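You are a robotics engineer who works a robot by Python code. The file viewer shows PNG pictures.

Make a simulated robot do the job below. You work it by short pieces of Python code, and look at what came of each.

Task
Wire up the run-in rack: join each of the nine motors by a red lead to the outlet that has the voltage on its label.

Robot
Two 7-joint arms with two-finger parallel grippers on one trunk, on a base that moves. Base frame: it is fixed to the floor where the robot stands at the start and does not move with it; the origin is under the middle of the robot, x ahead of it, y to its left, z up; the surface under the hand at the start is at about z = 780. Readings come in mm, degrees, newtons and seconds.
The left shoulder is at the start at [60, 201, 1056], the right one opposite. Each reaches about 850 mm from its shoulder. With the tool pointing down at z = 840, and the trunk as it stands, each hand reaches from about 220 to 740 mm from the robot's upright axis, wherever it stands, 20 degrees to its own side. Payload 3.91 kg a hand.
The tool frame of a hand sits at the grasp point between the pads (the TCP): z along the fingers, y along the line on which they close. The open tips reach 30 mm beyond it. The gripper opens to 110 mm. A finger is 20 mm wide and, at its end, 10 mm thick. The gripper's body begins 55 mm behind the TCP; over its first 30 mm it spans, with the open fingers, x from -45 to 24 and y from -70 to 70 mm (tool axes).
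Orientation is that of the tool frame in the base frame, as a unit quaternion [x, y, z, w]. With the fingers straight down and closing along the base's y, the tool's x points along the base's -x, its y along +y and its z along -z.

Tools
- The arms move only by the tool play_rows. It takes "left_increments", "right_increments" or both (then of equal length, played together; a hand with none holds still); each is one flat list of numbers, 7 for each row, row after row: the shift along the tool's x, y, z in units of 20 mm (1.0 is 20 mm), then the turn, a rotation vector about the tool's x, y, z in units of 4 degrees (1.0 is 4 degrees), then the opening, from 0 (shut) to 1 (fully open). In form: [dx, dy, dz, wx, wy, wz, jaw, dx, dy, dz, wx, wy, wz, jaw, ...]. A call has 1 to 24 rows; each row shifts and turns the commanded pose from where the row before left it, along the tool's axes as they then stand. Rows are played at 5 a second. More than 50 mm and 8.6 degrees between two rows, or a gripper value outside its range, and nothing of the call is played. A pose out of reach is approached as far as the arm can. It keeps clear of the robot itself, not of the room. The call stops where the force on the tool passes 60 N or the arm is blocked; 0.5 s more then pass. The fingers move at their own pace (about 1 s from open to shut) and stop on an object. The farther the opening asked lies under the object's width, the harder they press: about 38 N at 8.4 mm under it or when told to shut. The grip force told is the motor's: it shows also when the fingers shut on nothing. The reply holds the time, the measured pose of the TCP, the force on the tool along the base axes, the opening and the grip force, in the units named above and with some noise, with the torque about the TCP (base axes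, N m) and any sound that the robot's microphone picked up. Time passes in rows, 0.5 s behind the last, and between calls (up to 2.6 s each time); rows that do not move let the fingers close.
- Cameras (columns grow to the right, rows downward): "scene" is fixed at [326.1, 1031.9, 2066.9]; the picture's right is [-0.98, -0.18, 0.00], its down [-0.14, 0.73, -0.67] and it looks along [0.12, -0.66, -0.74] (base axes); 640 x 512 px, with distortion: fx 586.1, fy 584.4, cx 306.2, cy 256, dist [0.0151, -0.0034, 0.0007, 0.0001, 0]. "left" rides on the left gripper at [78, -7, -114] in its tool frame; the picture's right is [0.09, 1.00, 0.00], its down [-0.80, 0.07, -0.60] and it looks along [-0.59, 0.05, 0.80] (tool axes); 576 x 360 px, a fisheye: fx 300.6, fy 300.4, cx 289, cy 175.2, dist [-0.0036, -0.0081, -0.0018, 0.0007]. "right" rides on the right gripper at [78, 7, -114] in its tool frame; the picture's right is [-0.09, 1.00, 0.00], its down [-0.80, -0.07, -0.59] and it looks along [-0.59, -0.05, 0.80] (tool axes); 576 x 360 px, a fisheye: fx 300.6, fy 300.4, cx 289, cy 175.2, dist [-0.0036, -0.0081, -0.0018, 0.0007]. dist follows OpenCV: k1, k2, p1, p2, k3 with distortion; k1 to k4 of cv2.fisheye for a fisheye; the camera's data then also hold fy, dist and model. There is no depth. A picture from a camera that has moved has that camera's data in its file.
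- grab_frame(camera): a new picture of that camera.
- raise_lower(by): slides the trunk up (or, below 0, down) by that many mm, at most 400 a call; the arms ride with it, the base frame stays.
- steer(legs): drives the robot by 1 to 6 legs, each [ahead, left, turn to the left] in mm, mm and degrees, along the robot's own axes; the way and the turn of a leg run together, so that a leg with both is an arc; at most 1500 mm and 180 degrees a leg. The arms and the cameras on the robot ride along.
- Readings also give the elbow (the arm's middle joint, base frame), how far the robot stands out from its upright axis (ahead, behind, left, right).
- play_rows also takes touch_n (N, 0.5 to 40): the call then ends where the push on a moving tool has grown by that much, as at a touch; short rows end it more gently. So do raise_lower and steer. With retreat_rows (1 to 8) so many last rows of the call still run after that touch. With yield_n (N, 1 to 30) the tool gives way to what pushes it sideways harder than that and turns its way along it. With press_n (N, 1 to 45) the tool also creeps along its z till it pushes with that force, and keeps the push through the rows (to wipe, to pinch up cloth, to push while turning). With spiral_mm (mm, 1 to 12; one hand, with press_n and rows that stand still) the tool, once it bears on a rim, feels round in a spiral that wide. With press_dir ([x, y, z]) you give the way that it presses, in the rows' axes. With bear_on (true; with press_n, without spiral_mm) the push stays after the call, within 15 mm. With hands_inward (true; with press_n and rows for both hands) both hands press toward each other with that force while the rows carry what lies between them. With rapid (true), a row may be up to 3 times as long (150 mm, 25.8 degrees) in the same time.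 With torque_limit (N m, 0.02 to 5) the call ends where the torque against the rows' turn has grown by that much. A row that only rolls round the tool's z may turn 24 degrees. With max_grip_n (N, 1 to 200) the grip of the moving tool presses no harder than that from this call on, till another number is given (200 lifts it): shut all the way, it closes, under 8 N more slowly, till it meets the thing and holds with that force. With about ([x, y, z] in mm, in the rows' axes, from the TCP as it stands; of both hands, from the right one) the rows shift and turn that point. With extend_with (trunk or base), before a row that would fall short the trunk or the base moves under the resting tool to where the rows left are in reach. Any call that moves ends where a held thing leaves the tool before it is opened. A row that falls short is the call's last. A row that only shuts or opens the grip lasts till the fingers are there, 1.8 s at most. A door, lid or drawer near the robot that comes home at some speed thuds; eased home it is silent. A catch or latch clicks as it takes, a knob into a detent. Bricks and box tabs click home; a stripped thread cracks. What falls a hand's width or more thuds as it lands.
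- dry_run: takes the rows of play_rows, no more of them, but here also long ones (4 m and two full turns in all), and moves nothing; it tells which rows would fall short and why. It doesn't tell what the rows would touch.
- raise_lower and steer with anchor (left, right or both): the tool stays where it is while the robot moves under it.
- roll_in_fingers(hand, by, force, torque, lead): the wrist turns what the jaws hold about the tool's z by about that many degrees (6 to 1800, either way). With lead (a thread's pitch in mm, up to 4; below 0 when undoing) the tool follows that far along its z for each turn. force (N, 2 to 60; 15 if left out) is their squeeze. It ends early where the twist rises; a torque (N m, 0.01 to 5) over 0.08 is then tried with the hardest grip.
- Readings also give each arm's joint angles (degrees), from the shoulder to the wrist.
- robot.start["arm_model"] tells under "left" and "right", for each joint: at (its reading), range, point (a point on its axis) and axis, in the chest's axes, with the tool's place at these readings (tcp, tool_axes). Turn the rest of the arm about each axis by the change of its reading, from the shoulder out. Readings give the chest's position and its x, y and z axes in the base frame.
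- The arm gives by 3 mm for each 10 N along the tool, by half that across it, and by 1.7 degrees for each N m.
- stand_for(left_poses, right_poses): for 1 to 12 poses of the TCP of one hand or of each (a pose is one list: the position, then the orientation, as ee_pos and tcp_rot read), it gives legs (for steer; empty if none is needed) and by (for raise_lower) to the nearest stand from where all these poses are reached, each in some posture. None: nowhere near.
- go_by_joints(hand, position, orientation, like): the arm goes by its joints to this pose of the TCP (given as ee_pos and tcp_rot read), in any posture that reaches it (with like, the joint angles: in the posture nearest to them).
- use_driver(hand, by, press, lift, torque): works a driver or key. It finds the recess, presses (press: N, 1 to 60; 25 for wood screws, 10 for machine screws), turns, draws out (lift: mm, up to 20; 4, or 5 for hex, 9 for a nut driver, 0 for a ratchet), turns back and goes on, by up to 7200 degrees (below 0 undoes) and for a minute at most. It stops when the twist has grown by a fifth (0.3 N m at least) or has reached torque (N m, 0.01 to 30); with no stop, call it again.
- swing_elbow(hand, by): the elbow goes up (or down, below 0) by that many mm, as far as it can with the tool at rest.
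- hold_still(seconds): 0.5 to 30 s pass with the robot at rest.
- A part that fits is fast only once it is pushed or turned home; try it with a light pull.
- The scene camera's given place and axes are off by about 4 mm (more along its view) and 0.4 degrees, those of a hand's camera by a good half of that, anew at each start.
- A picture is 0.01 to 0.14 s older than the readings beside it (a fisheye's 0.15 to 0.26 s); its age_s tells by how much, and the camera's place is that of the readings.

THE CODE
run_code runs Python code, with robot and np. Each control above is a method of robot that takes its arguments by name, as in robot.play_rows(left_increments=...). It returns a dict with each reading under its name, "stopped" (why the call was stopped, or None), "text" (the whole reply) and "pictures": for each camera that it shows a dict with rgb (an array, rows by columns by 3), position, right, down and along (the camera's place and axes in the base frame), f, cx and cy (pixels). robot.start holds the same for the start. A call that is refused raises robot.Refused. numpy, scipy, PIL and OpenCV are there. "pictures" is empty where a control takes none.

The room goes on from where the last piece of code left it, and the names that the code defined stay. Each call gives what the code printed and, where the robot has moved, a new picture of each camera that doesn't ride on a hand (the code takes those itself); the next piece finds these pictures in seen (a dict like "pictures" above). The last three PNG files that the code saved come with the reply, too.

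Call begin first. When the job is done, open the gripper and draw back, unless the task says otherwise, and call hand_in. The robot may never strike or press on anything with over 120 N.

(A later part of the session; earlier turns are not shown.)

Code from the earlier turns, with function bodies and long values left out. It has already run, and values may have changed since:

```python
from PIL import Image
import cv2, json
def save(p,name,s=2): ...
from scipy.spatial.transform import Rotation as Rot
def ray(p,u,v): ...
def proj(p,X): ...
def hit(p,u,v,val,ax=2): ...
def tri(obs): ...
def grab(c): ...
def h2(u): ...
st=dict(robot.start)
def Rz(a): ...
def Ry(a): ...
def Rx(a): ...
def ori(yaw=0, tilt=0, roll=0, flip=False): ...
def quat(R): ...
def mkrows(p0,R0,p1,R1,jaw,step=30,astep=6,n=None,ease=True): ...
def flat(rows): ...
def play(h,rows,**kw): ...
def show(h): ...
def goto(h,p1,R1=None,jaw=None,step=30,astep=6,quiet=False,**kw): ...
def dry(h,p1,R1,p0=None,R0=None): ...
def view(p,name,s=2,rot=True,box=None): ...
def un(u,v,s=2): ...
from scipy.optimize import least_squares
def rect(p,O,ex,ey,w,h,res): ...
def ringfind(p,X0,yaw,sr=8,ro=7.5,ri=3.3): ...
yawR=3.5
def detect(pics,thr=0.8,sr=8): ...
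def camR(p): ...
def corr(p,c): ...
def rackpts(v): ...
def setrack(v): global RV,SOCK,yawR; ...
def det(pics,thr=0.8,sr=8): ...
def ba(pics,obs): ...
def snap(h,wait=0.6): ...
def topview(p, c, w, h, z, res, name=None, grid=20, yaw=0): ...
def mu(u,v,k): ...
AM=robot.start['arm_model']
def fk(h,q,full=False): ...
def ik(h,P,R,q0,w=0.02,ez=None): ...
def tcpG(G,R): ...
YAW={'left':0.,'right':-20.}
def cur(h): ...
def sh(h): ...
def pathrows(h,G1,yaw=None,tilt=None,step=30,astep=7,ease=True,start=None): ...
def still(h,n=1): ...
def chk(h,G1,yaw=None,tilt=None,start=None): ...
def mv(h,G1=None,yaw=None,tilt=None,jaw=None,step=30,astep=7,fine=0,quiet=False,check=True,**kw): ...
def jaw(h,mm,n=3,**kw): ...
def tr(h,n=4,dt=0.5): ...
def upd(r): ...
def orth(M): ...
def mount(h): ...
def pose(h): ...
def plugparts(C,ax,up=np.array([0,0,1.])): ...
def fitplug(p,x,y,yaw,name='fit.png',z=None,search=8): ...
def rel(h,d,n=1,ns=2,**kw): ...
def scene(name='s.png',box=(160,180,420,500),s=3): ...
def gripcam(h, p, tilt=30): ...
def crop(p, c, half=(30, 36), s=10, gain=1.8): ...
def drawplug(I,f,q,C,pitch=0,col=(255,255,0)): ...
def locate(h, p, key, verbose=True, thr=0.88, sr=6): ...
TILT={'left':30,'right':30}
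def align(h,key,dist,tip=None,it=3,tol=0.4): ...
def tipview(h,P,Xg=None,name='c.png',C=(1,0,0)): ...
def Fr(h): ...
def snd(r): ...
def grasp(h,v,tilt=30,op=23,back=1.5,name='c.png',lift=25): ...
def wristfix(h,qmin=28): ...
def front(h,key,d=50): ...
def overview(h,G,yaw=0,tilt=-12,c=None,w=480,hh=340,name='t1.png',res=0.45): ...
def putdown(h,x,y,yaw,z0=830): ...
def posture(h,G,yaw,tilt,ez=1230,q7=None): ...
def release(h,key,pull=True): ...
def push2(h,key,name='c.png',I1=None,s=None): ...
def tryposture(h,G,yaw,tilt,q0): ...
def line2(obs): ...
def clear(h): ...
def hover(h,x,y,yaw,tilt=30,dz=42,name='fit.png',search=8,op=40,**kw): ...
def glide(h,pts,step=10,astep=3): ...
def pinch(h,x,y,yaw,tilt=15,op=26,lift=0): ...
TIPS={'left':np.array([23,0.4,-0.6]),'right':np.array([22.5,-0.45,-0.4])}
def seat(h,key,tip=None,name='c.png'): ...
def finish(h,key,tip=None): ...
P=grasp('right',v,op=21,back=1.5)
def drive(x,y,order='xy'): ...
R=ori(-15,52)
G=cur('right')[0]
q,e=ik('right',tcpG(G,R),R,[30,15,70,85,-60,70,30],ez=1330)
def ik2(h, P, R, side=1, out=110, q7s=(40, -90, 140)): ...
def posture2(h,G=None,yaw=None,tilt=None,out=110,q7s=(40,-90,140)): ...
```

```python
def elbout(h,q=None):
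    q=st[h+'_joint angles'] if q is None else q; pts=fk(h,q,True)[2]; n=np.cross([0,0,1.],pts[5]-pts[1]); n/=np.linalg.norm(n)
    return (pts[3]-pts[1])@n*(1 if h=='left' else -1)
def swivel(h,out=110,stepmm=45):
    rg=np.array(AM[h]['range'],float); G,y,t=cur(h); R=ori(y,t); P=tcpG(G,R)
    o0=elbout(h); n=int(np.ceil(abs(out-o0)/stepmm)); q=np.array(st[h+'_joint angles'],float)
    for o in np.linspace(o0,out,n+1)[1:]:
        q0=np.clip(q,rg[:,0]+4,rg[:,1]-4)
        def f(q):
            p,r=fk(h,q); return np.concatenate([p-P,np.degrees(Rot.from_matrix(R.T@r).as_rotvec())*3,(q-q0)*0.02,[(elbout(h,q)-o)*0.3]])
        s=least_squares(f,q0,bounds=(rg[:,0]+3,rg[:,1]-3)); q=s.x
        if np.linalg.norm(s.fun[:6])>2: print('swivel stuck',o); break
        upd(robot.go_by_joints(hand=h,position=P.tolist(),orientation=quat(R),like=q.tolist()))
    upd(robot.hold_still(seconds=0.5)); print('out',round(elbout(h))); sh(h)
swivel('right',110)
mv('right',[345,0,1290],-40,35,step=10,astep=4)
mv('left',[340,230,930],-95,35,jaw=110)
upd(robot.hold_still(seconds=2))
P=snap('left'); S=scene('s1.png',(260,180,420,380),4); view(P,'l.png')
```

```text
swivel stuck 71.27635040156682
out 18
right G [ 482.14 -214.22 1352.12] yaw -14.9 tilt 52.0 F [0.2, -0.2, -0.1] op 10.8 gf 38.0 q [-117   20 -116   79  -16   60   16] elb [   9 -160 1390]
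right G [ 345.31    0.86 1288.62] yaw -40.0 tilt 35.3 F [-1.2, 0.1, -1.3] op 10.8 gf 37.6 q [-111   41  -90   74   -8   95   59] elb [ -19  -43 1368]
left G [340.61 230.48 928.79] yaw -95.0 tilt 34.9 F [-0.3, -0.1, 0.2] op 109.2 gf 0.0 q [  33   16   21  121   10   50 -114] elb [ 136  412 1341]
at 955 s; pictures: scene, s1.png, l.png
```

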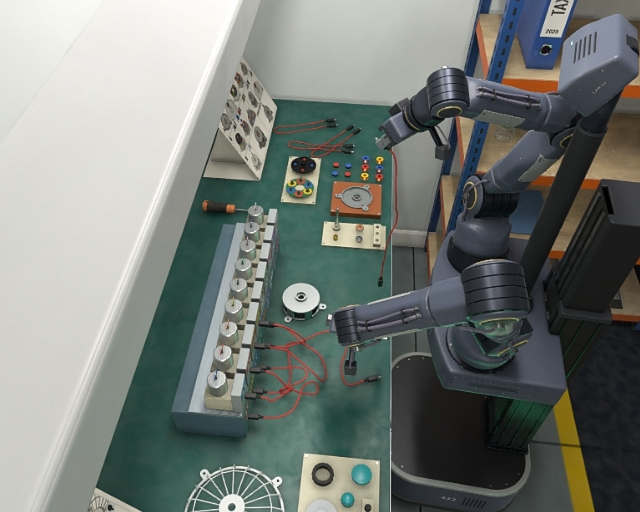

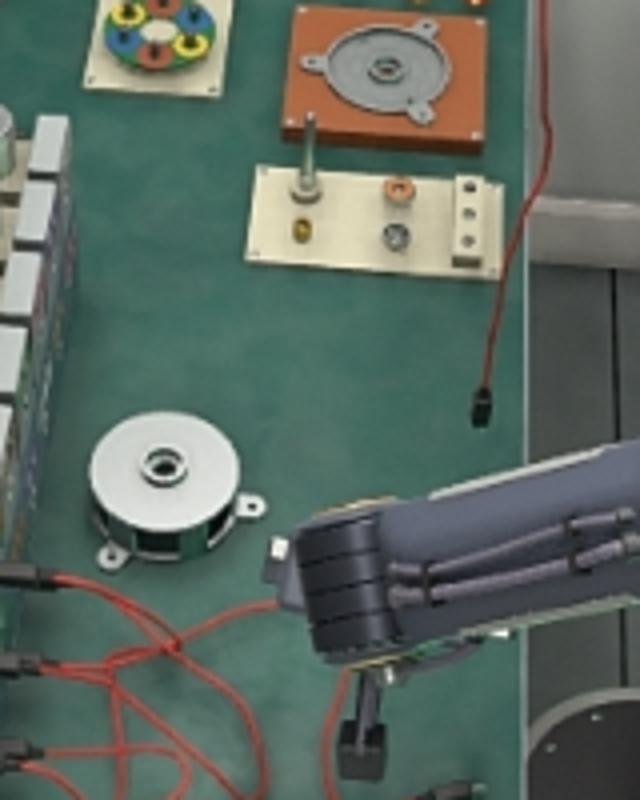

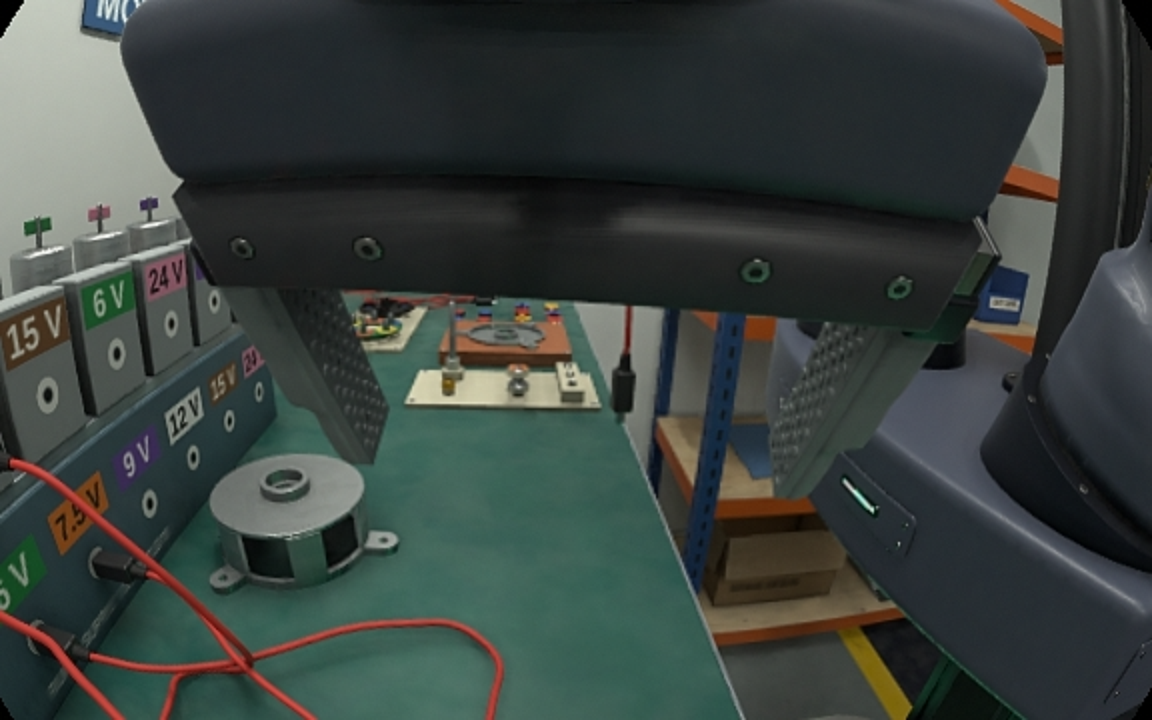

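```python
print(tri([(P,*un(624,390)),(S,260+482/4-0.4,180+412/4-0.4)]))
def dryglide(h,pts):
    rows=[];start=None
    for G,y,t in pts:
        rw,G1,y1,t1=pathrows(h,G,y,t,60,14,False,start); rows+=rw; start=(np.array(G1,float),y1,t1)
    print(len(rows),robot.dry_run(**{h+'_increments':flat(rows[:24])})['text'])
dryglide('right',[([345,0,1225],-40,35),([420,-60,1170],-35,33),([480,-95,1050],-20,30),([530,-85,900],0,30),([555,-72,819],yawR,30),([591,-68,819],yawR,30)])
```

```text
(array([309.06,  39.17, 877.03]), [3.93, 3.93])
13 every row is in reach
at 955 s; pictures: scene
```

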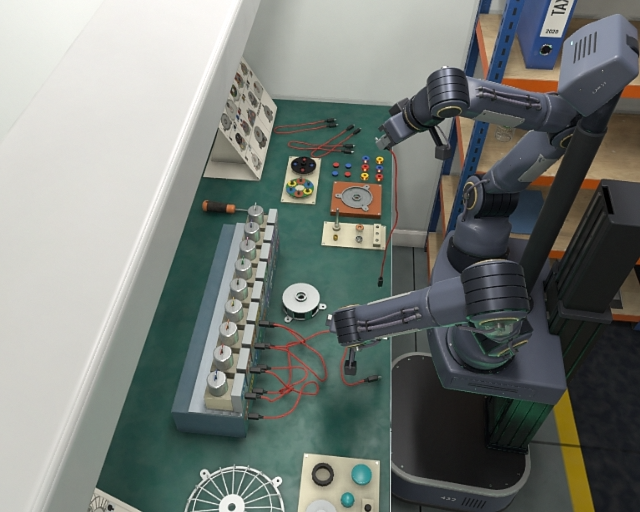

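```python
glide('right',[([328,2,1250],-40,35)],step=8); upd(robot.hold_still(seconds=2))
glide('right',[([330,0,1226],-40,35),([385,-78,1182],-40,33),([430,-105,1120],-35,31)],step=7)
mv('left',[340,230,890],-95,30,quiet=True)
view(snap('left'),'l.png',3,box=(130,60,400,240))
```

```text
right G [ 329.08    0.39 1249.97] yaw -40.0 tilt 34.9 F [-0.6, 0.9, -0.3] op 10.8 gf 38.1 q [-118   42  -92   85   -8   90   63] elb [ -43  -51 1363]
right G [ 431.25 -104.64 1119.95] yaw -35.0 tilt 31.1 F [0.1, 0.2, -0.3] op 10.8 gf 38.0 q [-100   32  -88  105  -13   57   54] elb [  27  -82 1388]
at 967 s; pictures: scene, l.png
```

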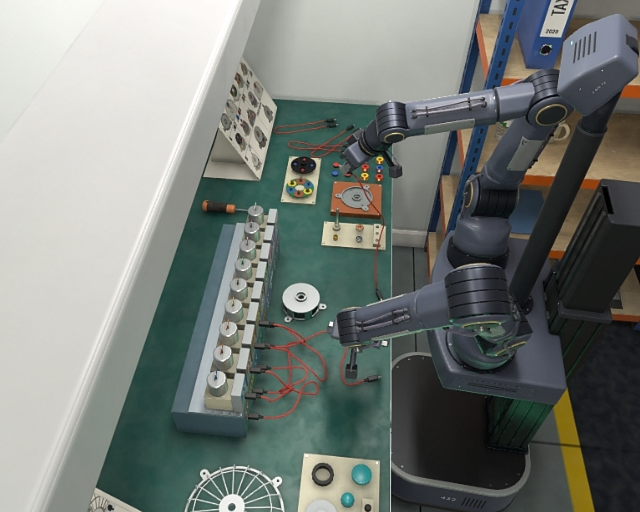

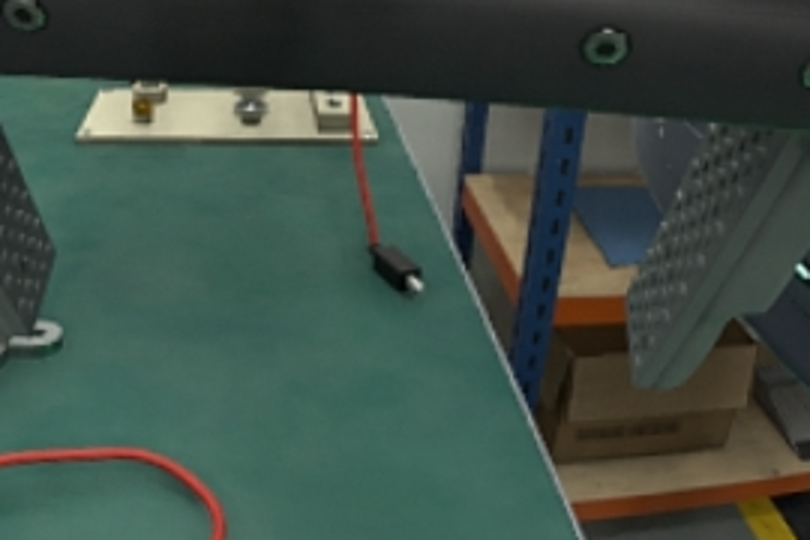

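```python
def inhand(h,key,pitches=(0,3,6),C=None):
    P=snap(h); Xg,_=locate(h,P,key,sr=8); q=gripcam(h,P,TILT[h]); ims=[]
    C=(1.2,TIPS[h][1],-0.5) if C is None else C
    for pt in pitches:
        I,f,g=crop(P,proj(q,[6,0,0]),half=(22,40),s=8,gain=2.2); drawplug(I,f,q,C,pt); ims.append(I)
    Image.fromarray(np.hstack(ims)).save('c.png'); return P
mv('left',[400,330,1080],-30,10,quiet=True)
glide('right',[([490,-90,1020],-20,30),([530,-78,900],0,30)],step=10)
front('right',('o',8))
P=inhand('right',('o',8)); view(P,'r.png'); scene('s1.png',(240,180,420,400),4);
```

```text
right G [531.42 -75.47 899.28] yaw -0.3 tilt 29.8 F [0.6, 0.2, -0.2] op 10.8 gf 37.9 q [-43  40 -39 112  -9   9  21] elb [ 220  -96 1352]
right G [552.06 -72.   819.17] yaw 4.7 tilt 30.2 F [0.0, 0.2, -0.4] op 10.8 gf 37.8 q [-55  79 -70 109 -73 -38 106] elb [ 252   84 1212]
4 rings ['o5', 'm5', 'o6', 'o7'] shift [ 0.12 -0.49  0.71 -0.03  0.    0.08] rms 0.02 sock in grip [53.22 -0.97  0.04] n [57.3  -0.08 -0.14]
at 982 s; pictures: scene, c.png, r.png, s1.png
```

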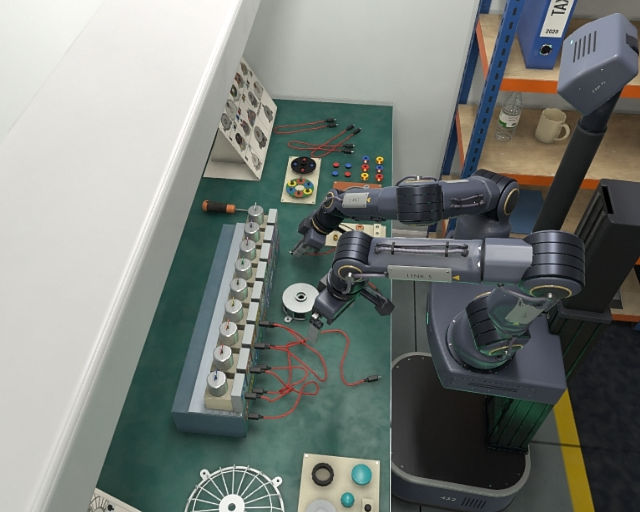

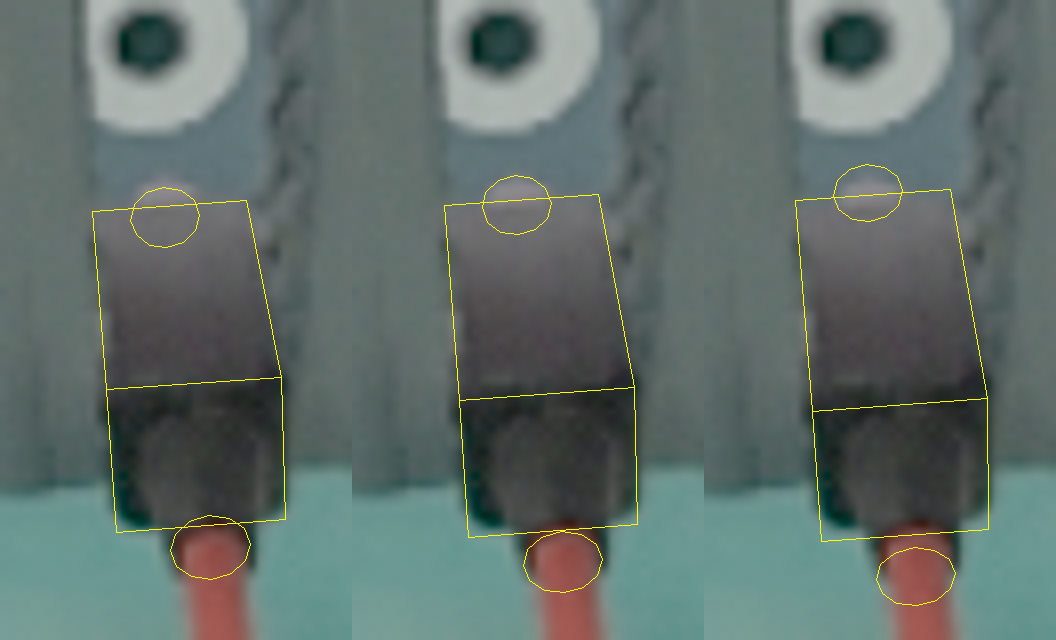

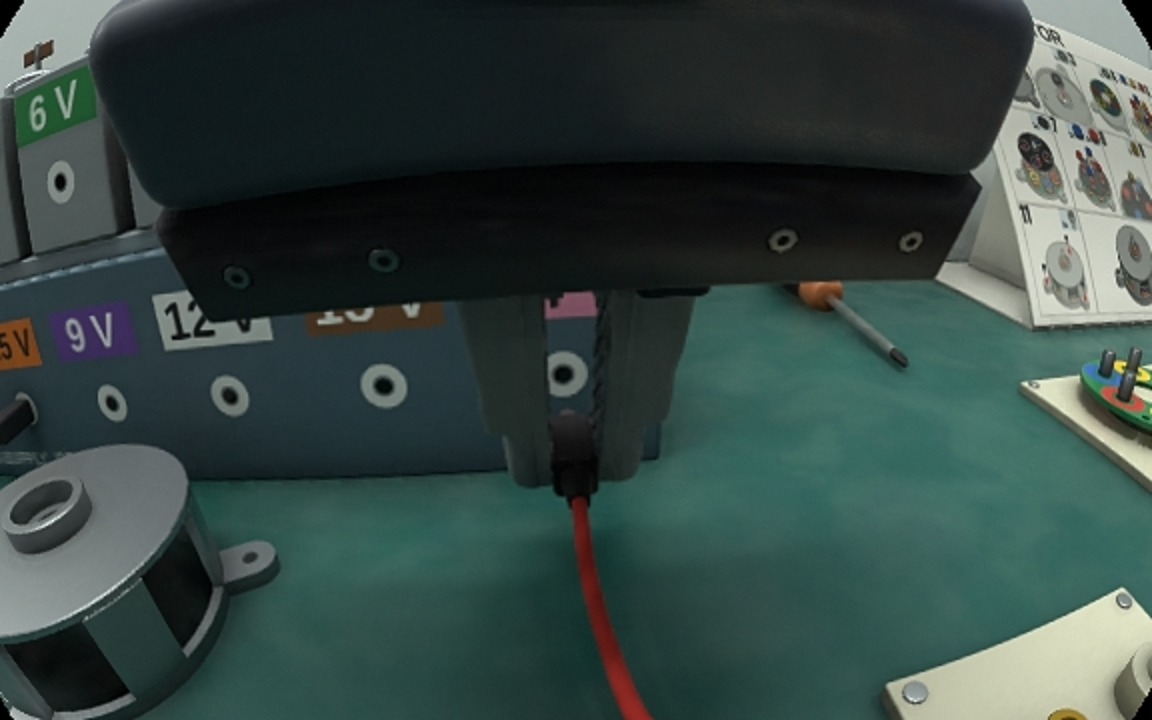

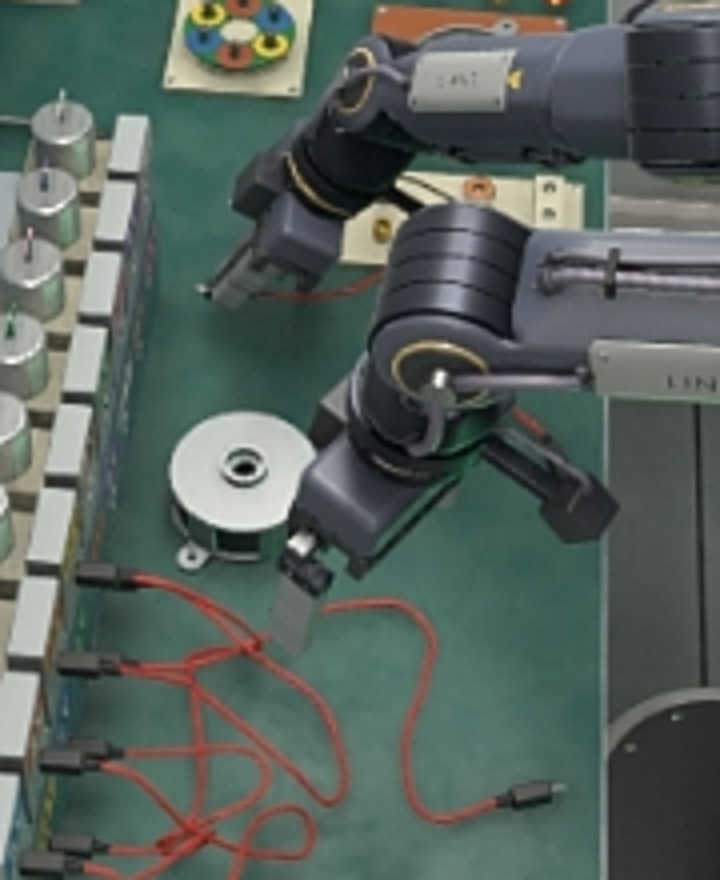

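```python
finish('right',('o',8),np.array([23.5,-0.55,-0.1]))
mv('right',[500,-80,1000],0,15,quiet=True)
mv('left',[400,420,1120],0,10,quiet=True)
def reset(h,G=None,out=60):
    try: posture2(h,G,0,10,out=out,q7s=(20,))
    except robot.Refused as e:
        print('refused',e)
reset('right',[480,-100,1120])
P=overview('right',[385,20,1060],0,-14,c=[420,20],w=560)
```

```text
3 rings ['o5', 'o6', 'o7'] shift [ 2.02 -1.61  0.84  0.05  0.   -0.04] rms 0.03 sock in grip [27.56 -0.58 -0.  ] n [57.3  -0.14 -0.29]
STOPPED: stopped in row 9 (right hand): the force on the tool changed by as much as was asked; the commanded pose now l
in1 [18.52 -0.65  0.26] [-0.98 -1.02  1.  ] []
STOPPED: stopped in row 10 (right hand): the force on the tool changed by as much as was asked; the commanded pose now 
in2 [13.76 -0.61  0.04] [-1.63 -0.27  1.8 ] ['heard: snap']
pull [13.65 -0.64  0.18] [ 2.26 -1.89  0.9 ] []
[] []
[-35.43  17.8  -19.22  84.4  -16.77  75.38  19.79] 0.02 [ 145.69 -202.2  1379.69]
right G [ 481.01 -100.68 1118.63] yaw -0.1 tilt 9.8 F [-0.5, 0.1, -0.3] op 23.6 gf 0.0 q [-36  18 -20  84 -17  76  20] elb [ 142 -203 1378]
right G [ 383.45   20.82 1060.48] yaw -0.1 tilt -13.7 F [0.0, -0.9, -0.1] op 109.6 gf 0.0 q [-41  30 -13  86  -4  86  32] elb [ 184 -141 1372]
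at 1007 s; pictures: scene, c.png, t1.png
```

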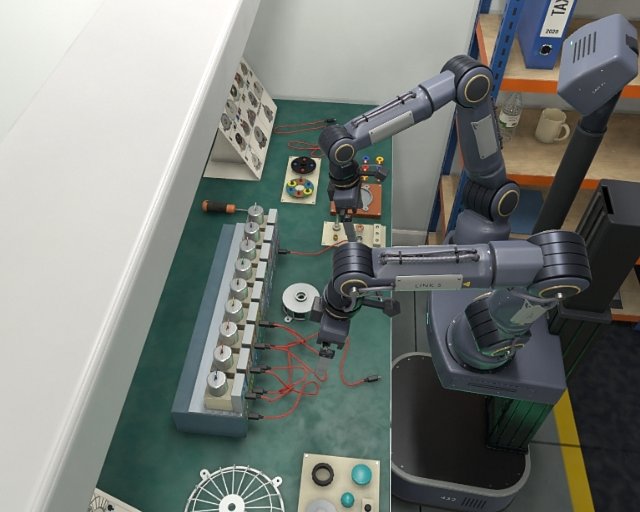

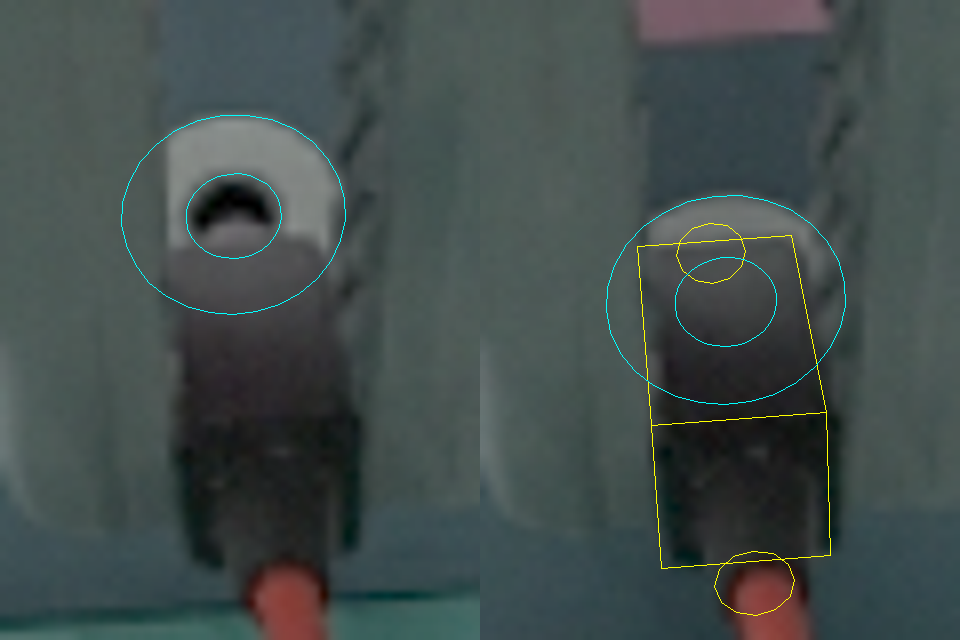

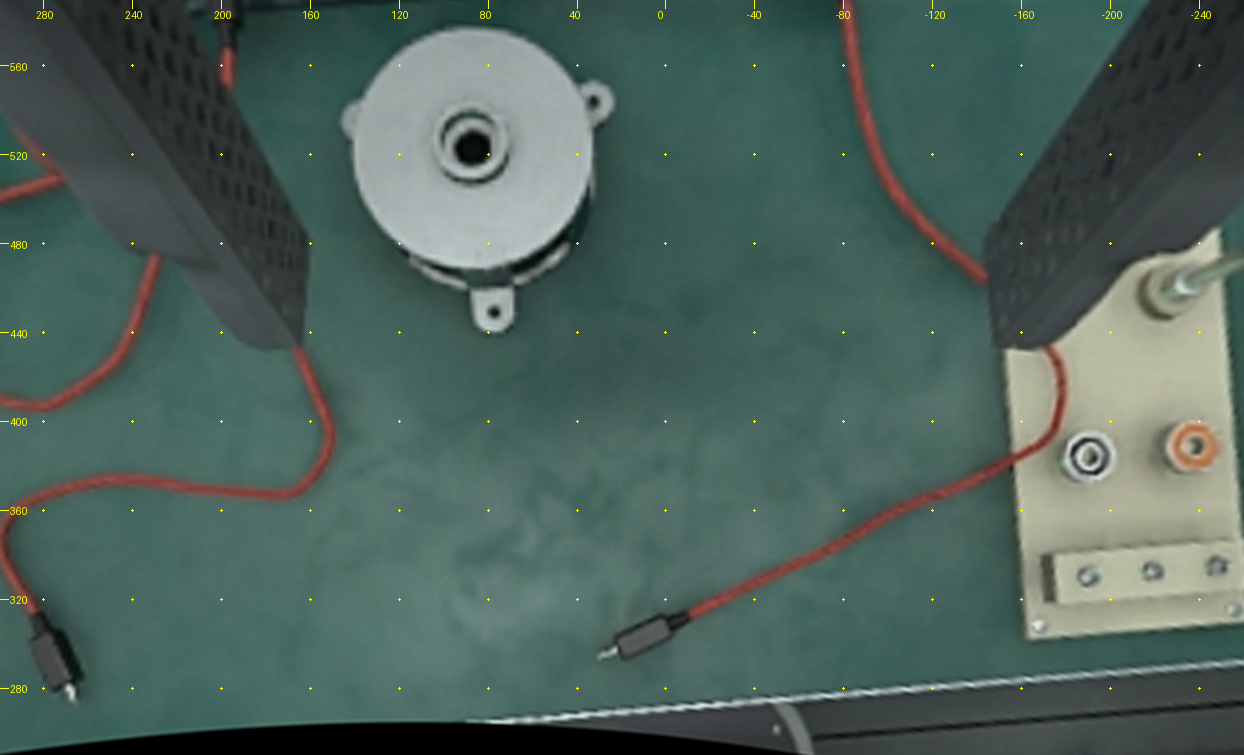

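```python
def cmpscene(box,s=5,name='m.png'):
    S=grab('scene'); a=np.hstack([p['rgb'][box[1]:box[3],box[0]:box[2]] for p in (SREF,S)])
    Image.fromarray(cv2.resize(a,None,fx=s,fy=s,interpolation=cv2.INTER_CUBIC)).save(name)
def toR():
    mv('left',[430,300,1120],0,10,quiet=True)
    mv('right',[520,-150,1150],0,10,quiet=True)
    assert st['stands out'][3]<345,st['stands out']
    drive(67,-235,'yx')
toR()
mv('right',[570,-700,1000],-80,15,jaw=40)
print(chk('right',[549,-745,900],-160,30))
mv('right',[549,-745,900],-160,30); print(st['stands out'])
v,P,im=hover('right',549,-745,-160)
```

```text
base [60.4, -228.8, 0.5] [550.0, 287.0, 392.0, 318.0] []
right G [ 568.35 -701.07 1000.46] yaw -80.1 tilt 14.9 F [-0.1, -0.7, -0.5] op 39.6 gf 0.1 q [ -8  30 -40  77 -12  61  59] elb [ 294 -508 1336]
every row is in reach
right G [ 550.59 -742.86  899.72] yaw -160.0 tilt 30.0 F [0.1, -1.0, 0.4] op 39.6 gf 0.0 q [  7  62 -53  46   5  90 125] elb [ 423 -516 1190]
[654.0, 287.0, 391.0, 563.0]
right G [ 544.33 -748.7   828.38] yaw -159.9 tilt 29.9 F [-0.4, -0.1, -0.4] op 39.6 gf 0.1 q [ 10  68 -52  48   6  83 126] elb [ 436 -522 1160]
plug [ 546.19 -741.57 -158.07] score 405
at 1025 s; pictures: scene, fit.png
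```

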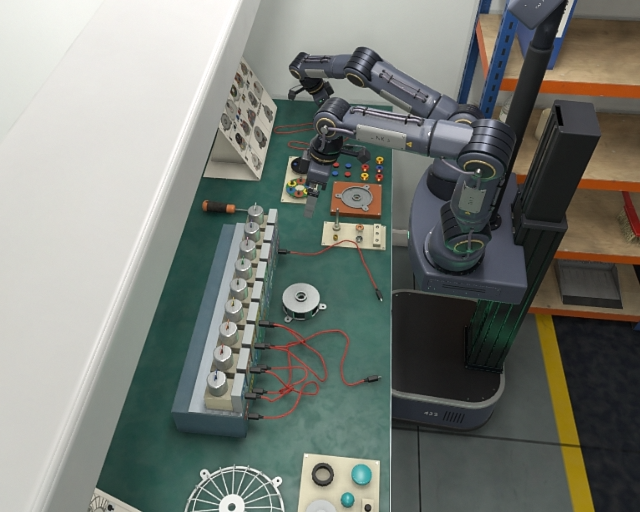

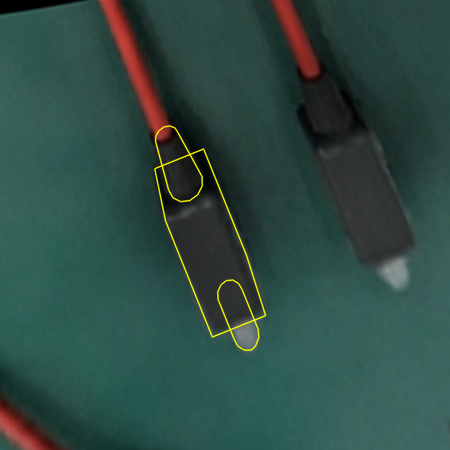

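```python
t=chk('right',[v[0]+1,v[1],786],v[2],30); assert 'every' in t,t
P=grasp('right',v,back=1.5)
pts=[([555,-742,900],-150,30),([580,-750,1020],-105,33),([595,-765,1140],-60,42),([595,-785,1240],-45,50),([580,-740,1340],-35,55)]
dryglide('right',pts)
```

```text
STOPPED: stopped in row 7 (right hand): the force on the tool changed by as much as was asked; the commanded pose now l
touch z 784.5 opening 10.8
14 every row is in reach
at 1034 s; pictures: scene, c.png
```

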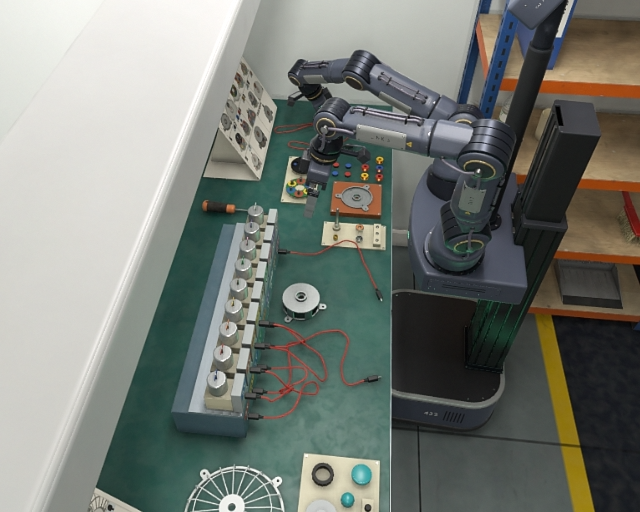

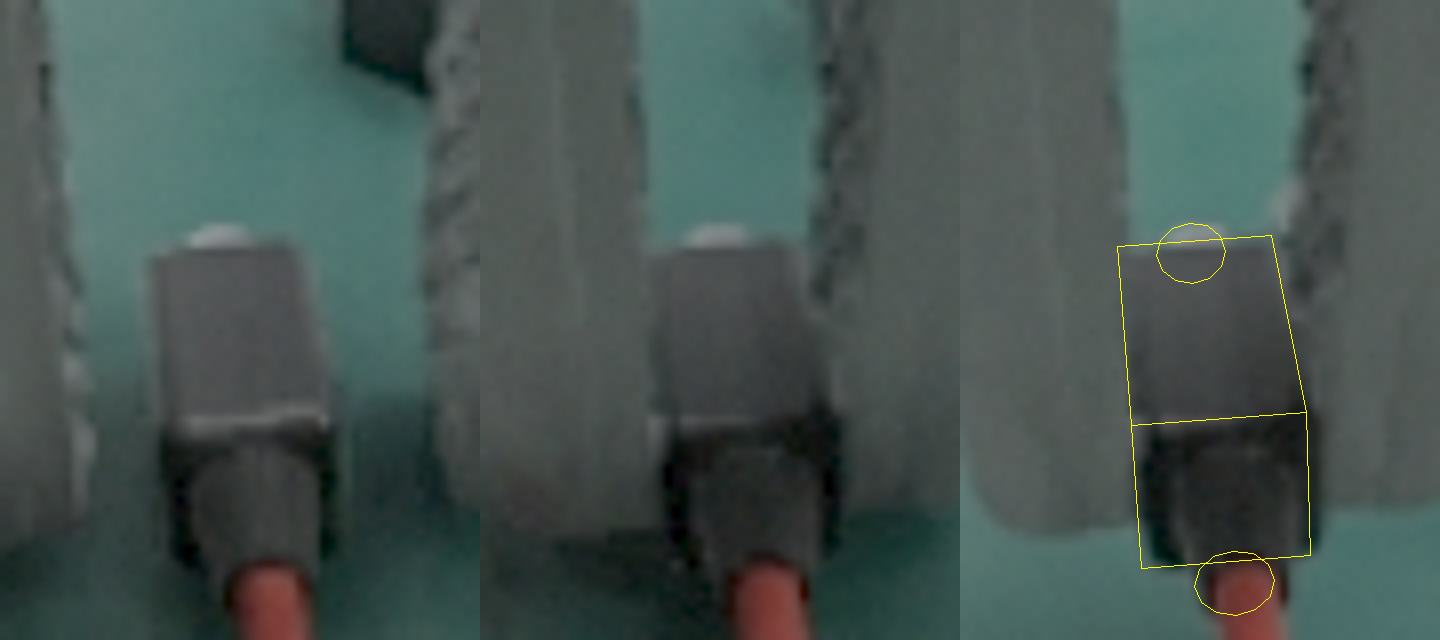

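```python
def safe_elbow():
    e=st['right_elbow']; assert not(e[0]<175 and e[1]<-480),e
for p in pts:
    glide('right',[p],step=10,astep=4); safe_elbow()
glide('right',[([600,-560,1350],-15,52)],step=12); print(st['stands out'])
```

```text
right G [ 555.97 -739.68  900.29] yaw -150.3 tilt 30.0 F [-0.3, 0.5, -0.6] op 10.8 gf 37.9 q [  3  61 -53  51   1  84 119] elb [ 423 -500 1206]
right G [ 578.84 -751.29 1018.56] yaw -105.0 tilt 33.1 F [-0.4, -0.3, -0.6] op 10.8 gf 37.6 q [-12  44 -54  66 -18  67  85] elb [ 355 -469 1302]
right G [ 594.04 -765.83 1144.05] yaw -59.9 tilt 41.9 F [0.7, -0.4, -0.3] op 10.8 gf 37.8 q [-21  20 -50  77 -34  49  49] elb [ 234 -502 1369]
right G [ 596.76 -786.88 1235.54] yaw -44.8 tilt 50.1 F [0.3, 0.4, 0.5] op 10.8 gf 38.1 q [-19  10 -45  72 -32  46  28] elb [ 184 -529 1374]
right G [ 580.42 -738.78 1341.26] yaw -35.0 tilt 54.6 F [-0.3, 0.5, -0.9] op 10.8 gf 37.3 q [-28   2 -38  64 -37  57  20] elb [ 139 -542 1376]
Traceback (most recent call last):
  File "code106", line 5, in <module>
    glide('right',[p],step=10,astep=4); safe_elbow()
                                        ~~~~~~~~~~^^
  File "code106", line 3, in safe_elbow
    e=st['right_elbow']; assert not(e[0]<175 and e[1]<-480),e
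                                ^^^^^^^^^^^^^^^^^^^^^^^^^^^
AssertionError: [139.4, -542.0, 1376.0]
at 1048 s; pictures: scene
```

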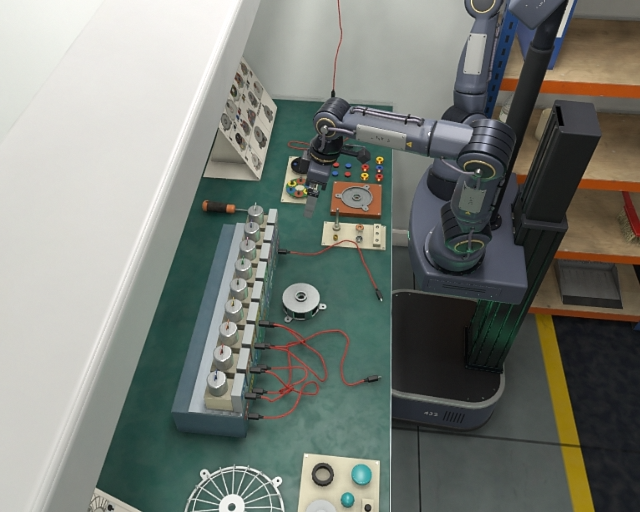

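```python
drive(60,-90)
glide('right',[([580,-430,1350],-15,52)],step=12)
drive(0,50)
mv('right',[340,85,1290],-15,35,step=10,astep=4)
mv('left',[340,310,920],-95,35,jaw=110)
upd(robot.hold_still(seconds=2))
P=snap('left'); S=scene('s1.png',(260,180,420,380),4); view(P,'l.png')
```

```text
base [64.0, -90.1, 0.5] [523.0, 287.0, 392.0, 528.0] []
right G [ 581.04 -431.17 1347.92] yaw -15.2 tilt 52.1 F [0.1, 0.4, -0.3] op 10.8 gf 38.1 q [-39  -2 -24  73 -42  65  23] elb [ 115 -417 1372]
base [-2.7, 39.0, 0.1] [524.0, 287.0, 392.0, 393.0] []
right G [ 338.13   84.04 1289.36] yaw -15.1 tilt 35.2 F [0.1, 0.2, -0.4] op 10.8 gf 38.1 q [-66  21   7  71 -45 102  77] elb [ 112 -163 1388]
left G [340.73 310.18 919.74] yaw -95.2 tilt 35.2 F [0.1, -0.5, -0.7] op 109.2 gf 0.1 q [  32   18    2  113   12   60 -131] elb [ 143  403 1341]
at 1076 s; pictures: scene, s1.png, l.png
```

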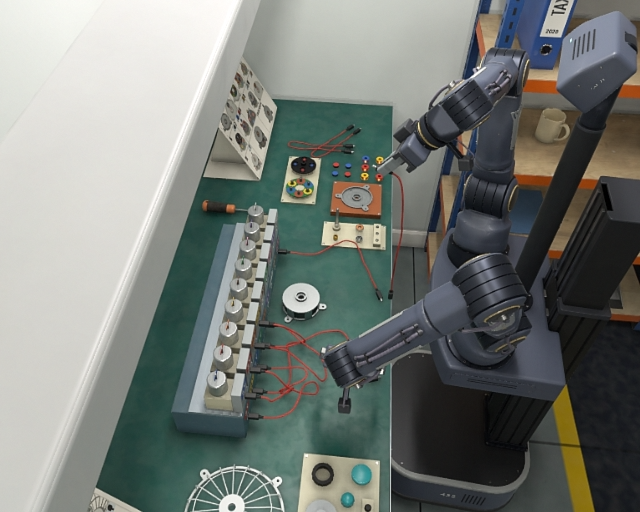

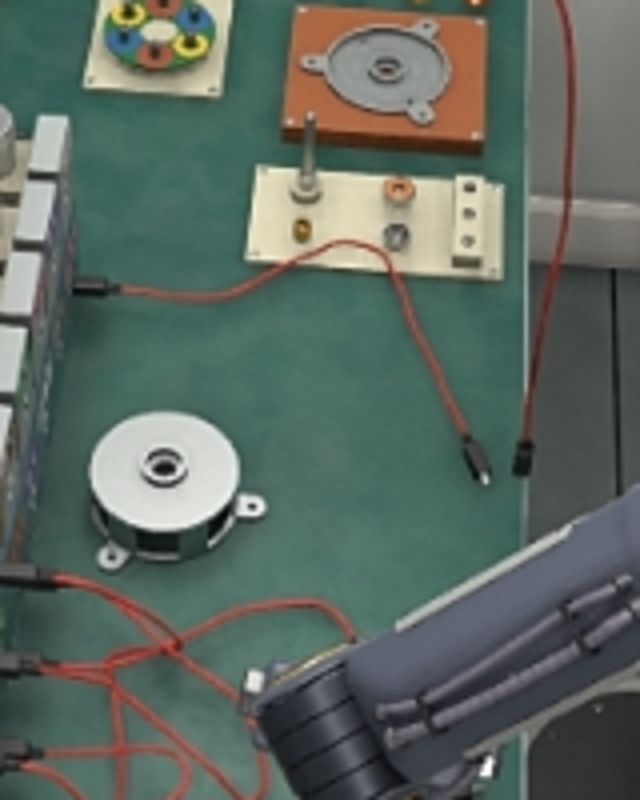

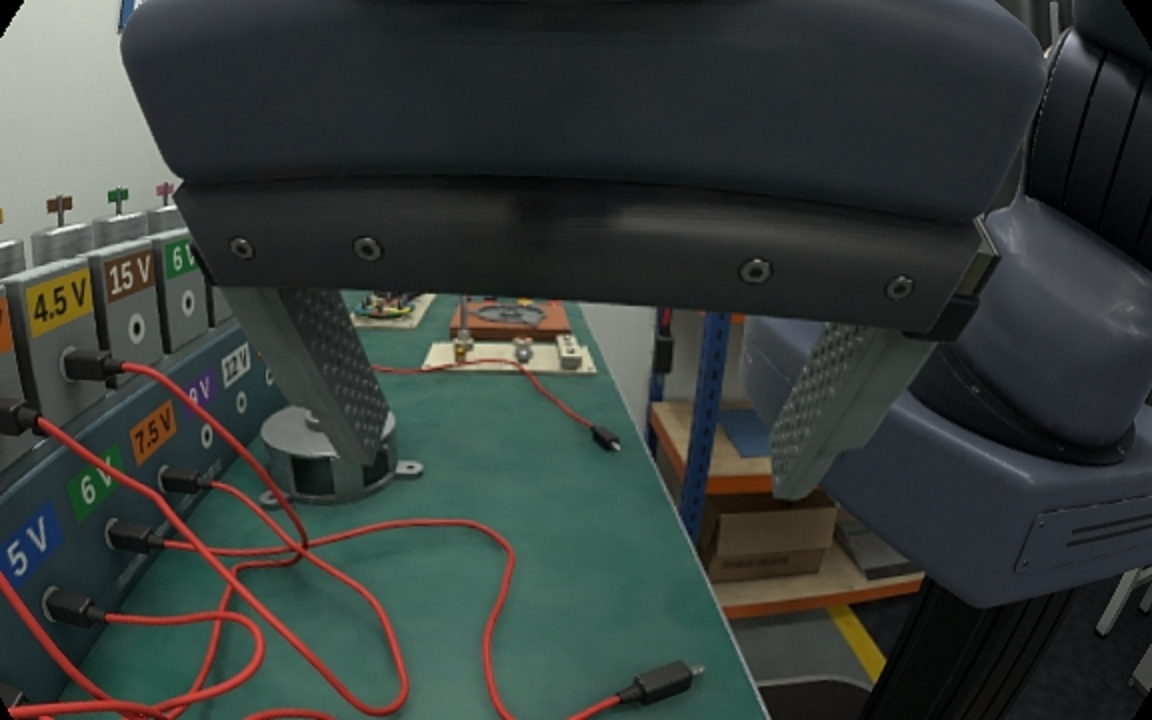

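```python
X,e=tri([(P,*un(664,354)),(S,260+523/4-0.4,180+459/4-0.4)]); print(X,e)
off=X-cur('right')[0]; zt=780+22-off[2]; print(off,zt)
def land(h,off,T,u,yaw,tilt=35):
    # off: hanging plug centre relative to G; T: where the tip should first touch
    zt=802-off[2]; u=np.r_[u,0.]/np.linalg.norm(u); G0=np.array([T[0]-off[0],T[1]-off[1],zt])
    glide(h,[(G0-u*25+[0,0,35],yaw,tilt)],step=8); upd(robot.hold_still(seconds=2))
    glide(h,[(G0-u*24+[0,0,12],yaw,tilt),(G0+u*72+[0,0,-32],yaw,tilt-2),(G0+u*120+[0,0,-92],yaw,tilt-4)],step=7)
land('right',off,[300,110],[0.75,-0.66],-15)
view(snap('left'),'l.png',3,box=(130,60,400,240))
```

```text
[278.86  76.76 880.51] [4.53, 4.53]
[ -59.46   -7.43 -408.84] 1210.8443120932345
right G [ 340.98  134.75 1247.77] yaw -14.6 tilt 34.9 F [0.2, 0.6, -0.6] op 10.8 gf 38.3 q [-68  27   4  72 -43  96  82] elb [ 116 -128 1385]
right G [ 450.57   36.28 1117.59] yaw -15.3 tilt 30.8 F [0.1, 0.0, -0.1] op 10.8 gf 37.9 q [-50  22  -2  94 -43  68  76] elb [ 145 -174 1384]
at 1091 s; pictures: scene, l.png
```

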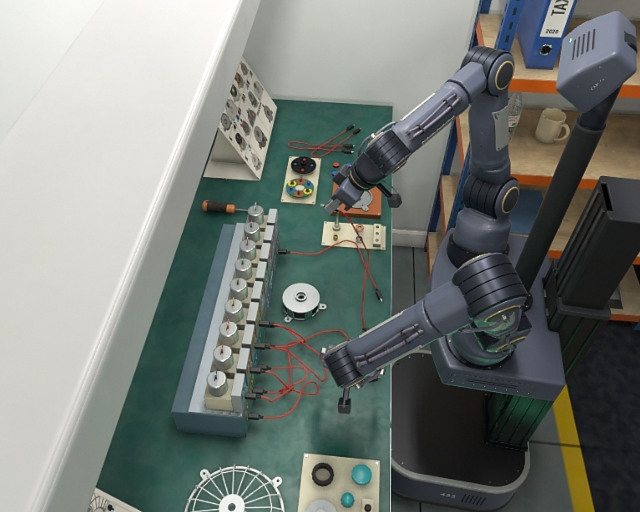

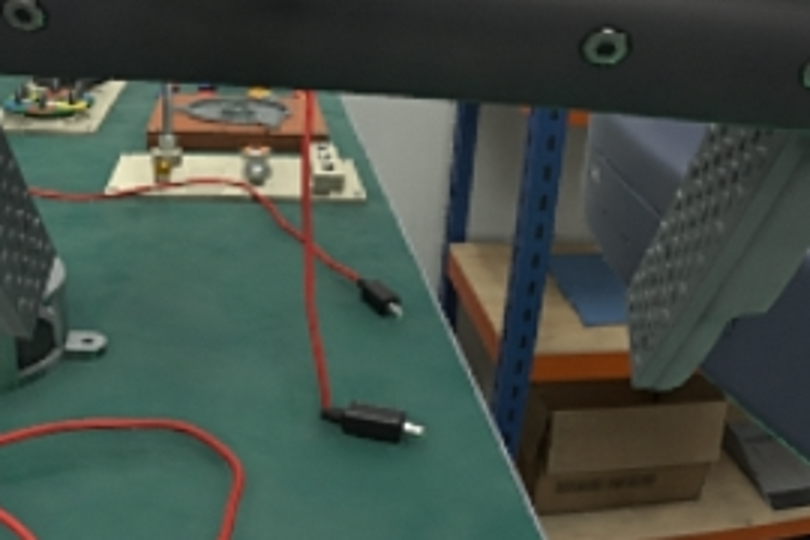

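```python
mv('left',[400,400,1100],-30,10,quiet=True)
glide('right',[([500,0,1010],-10,30),([535,-12,890],0,30)],step=10)
swivel('right',130)
front('right',('o',7))
P=inhand('right',('o',7)); view(P,'r.png')
```

```text
right G [535.17 -10.78 888.46] yaw 0.0 tilt 30.0 F [-0.4, 0.1, -0.6] op 10.8 gf 38.0 q [-34  43 -15 107 -64  21  79] elb [ 251 -123 1331]
out 123
right G [535.11 -11.24 888.43] yaw 0.1 tilt 30.1 F [0.4, -0.3, 0.6] op 10.8 gf 37.7 q [-12  43  14 107 -83  37  88] elb [ 284 -199 1306]
right G [550.42  -9.38 818.82] yaw 4.3 tilt 29.9 F [0.6, 0.1, -0.3] op 10.8 gf 37.3 q [ -9  52  11 104 -98  31  96] elb [ 321 -187 1263]
3 rings ['m4', 'o5', 'o6'] shift [ 0.57 -1.6   1.25 -0.03 -0.03  0.03] rms 0.02 sock in grip [50.37 -0.73  1.54] n [57.3   0.29  0.17]
at 1106 s; pictures: scene, c.png, r.png
```

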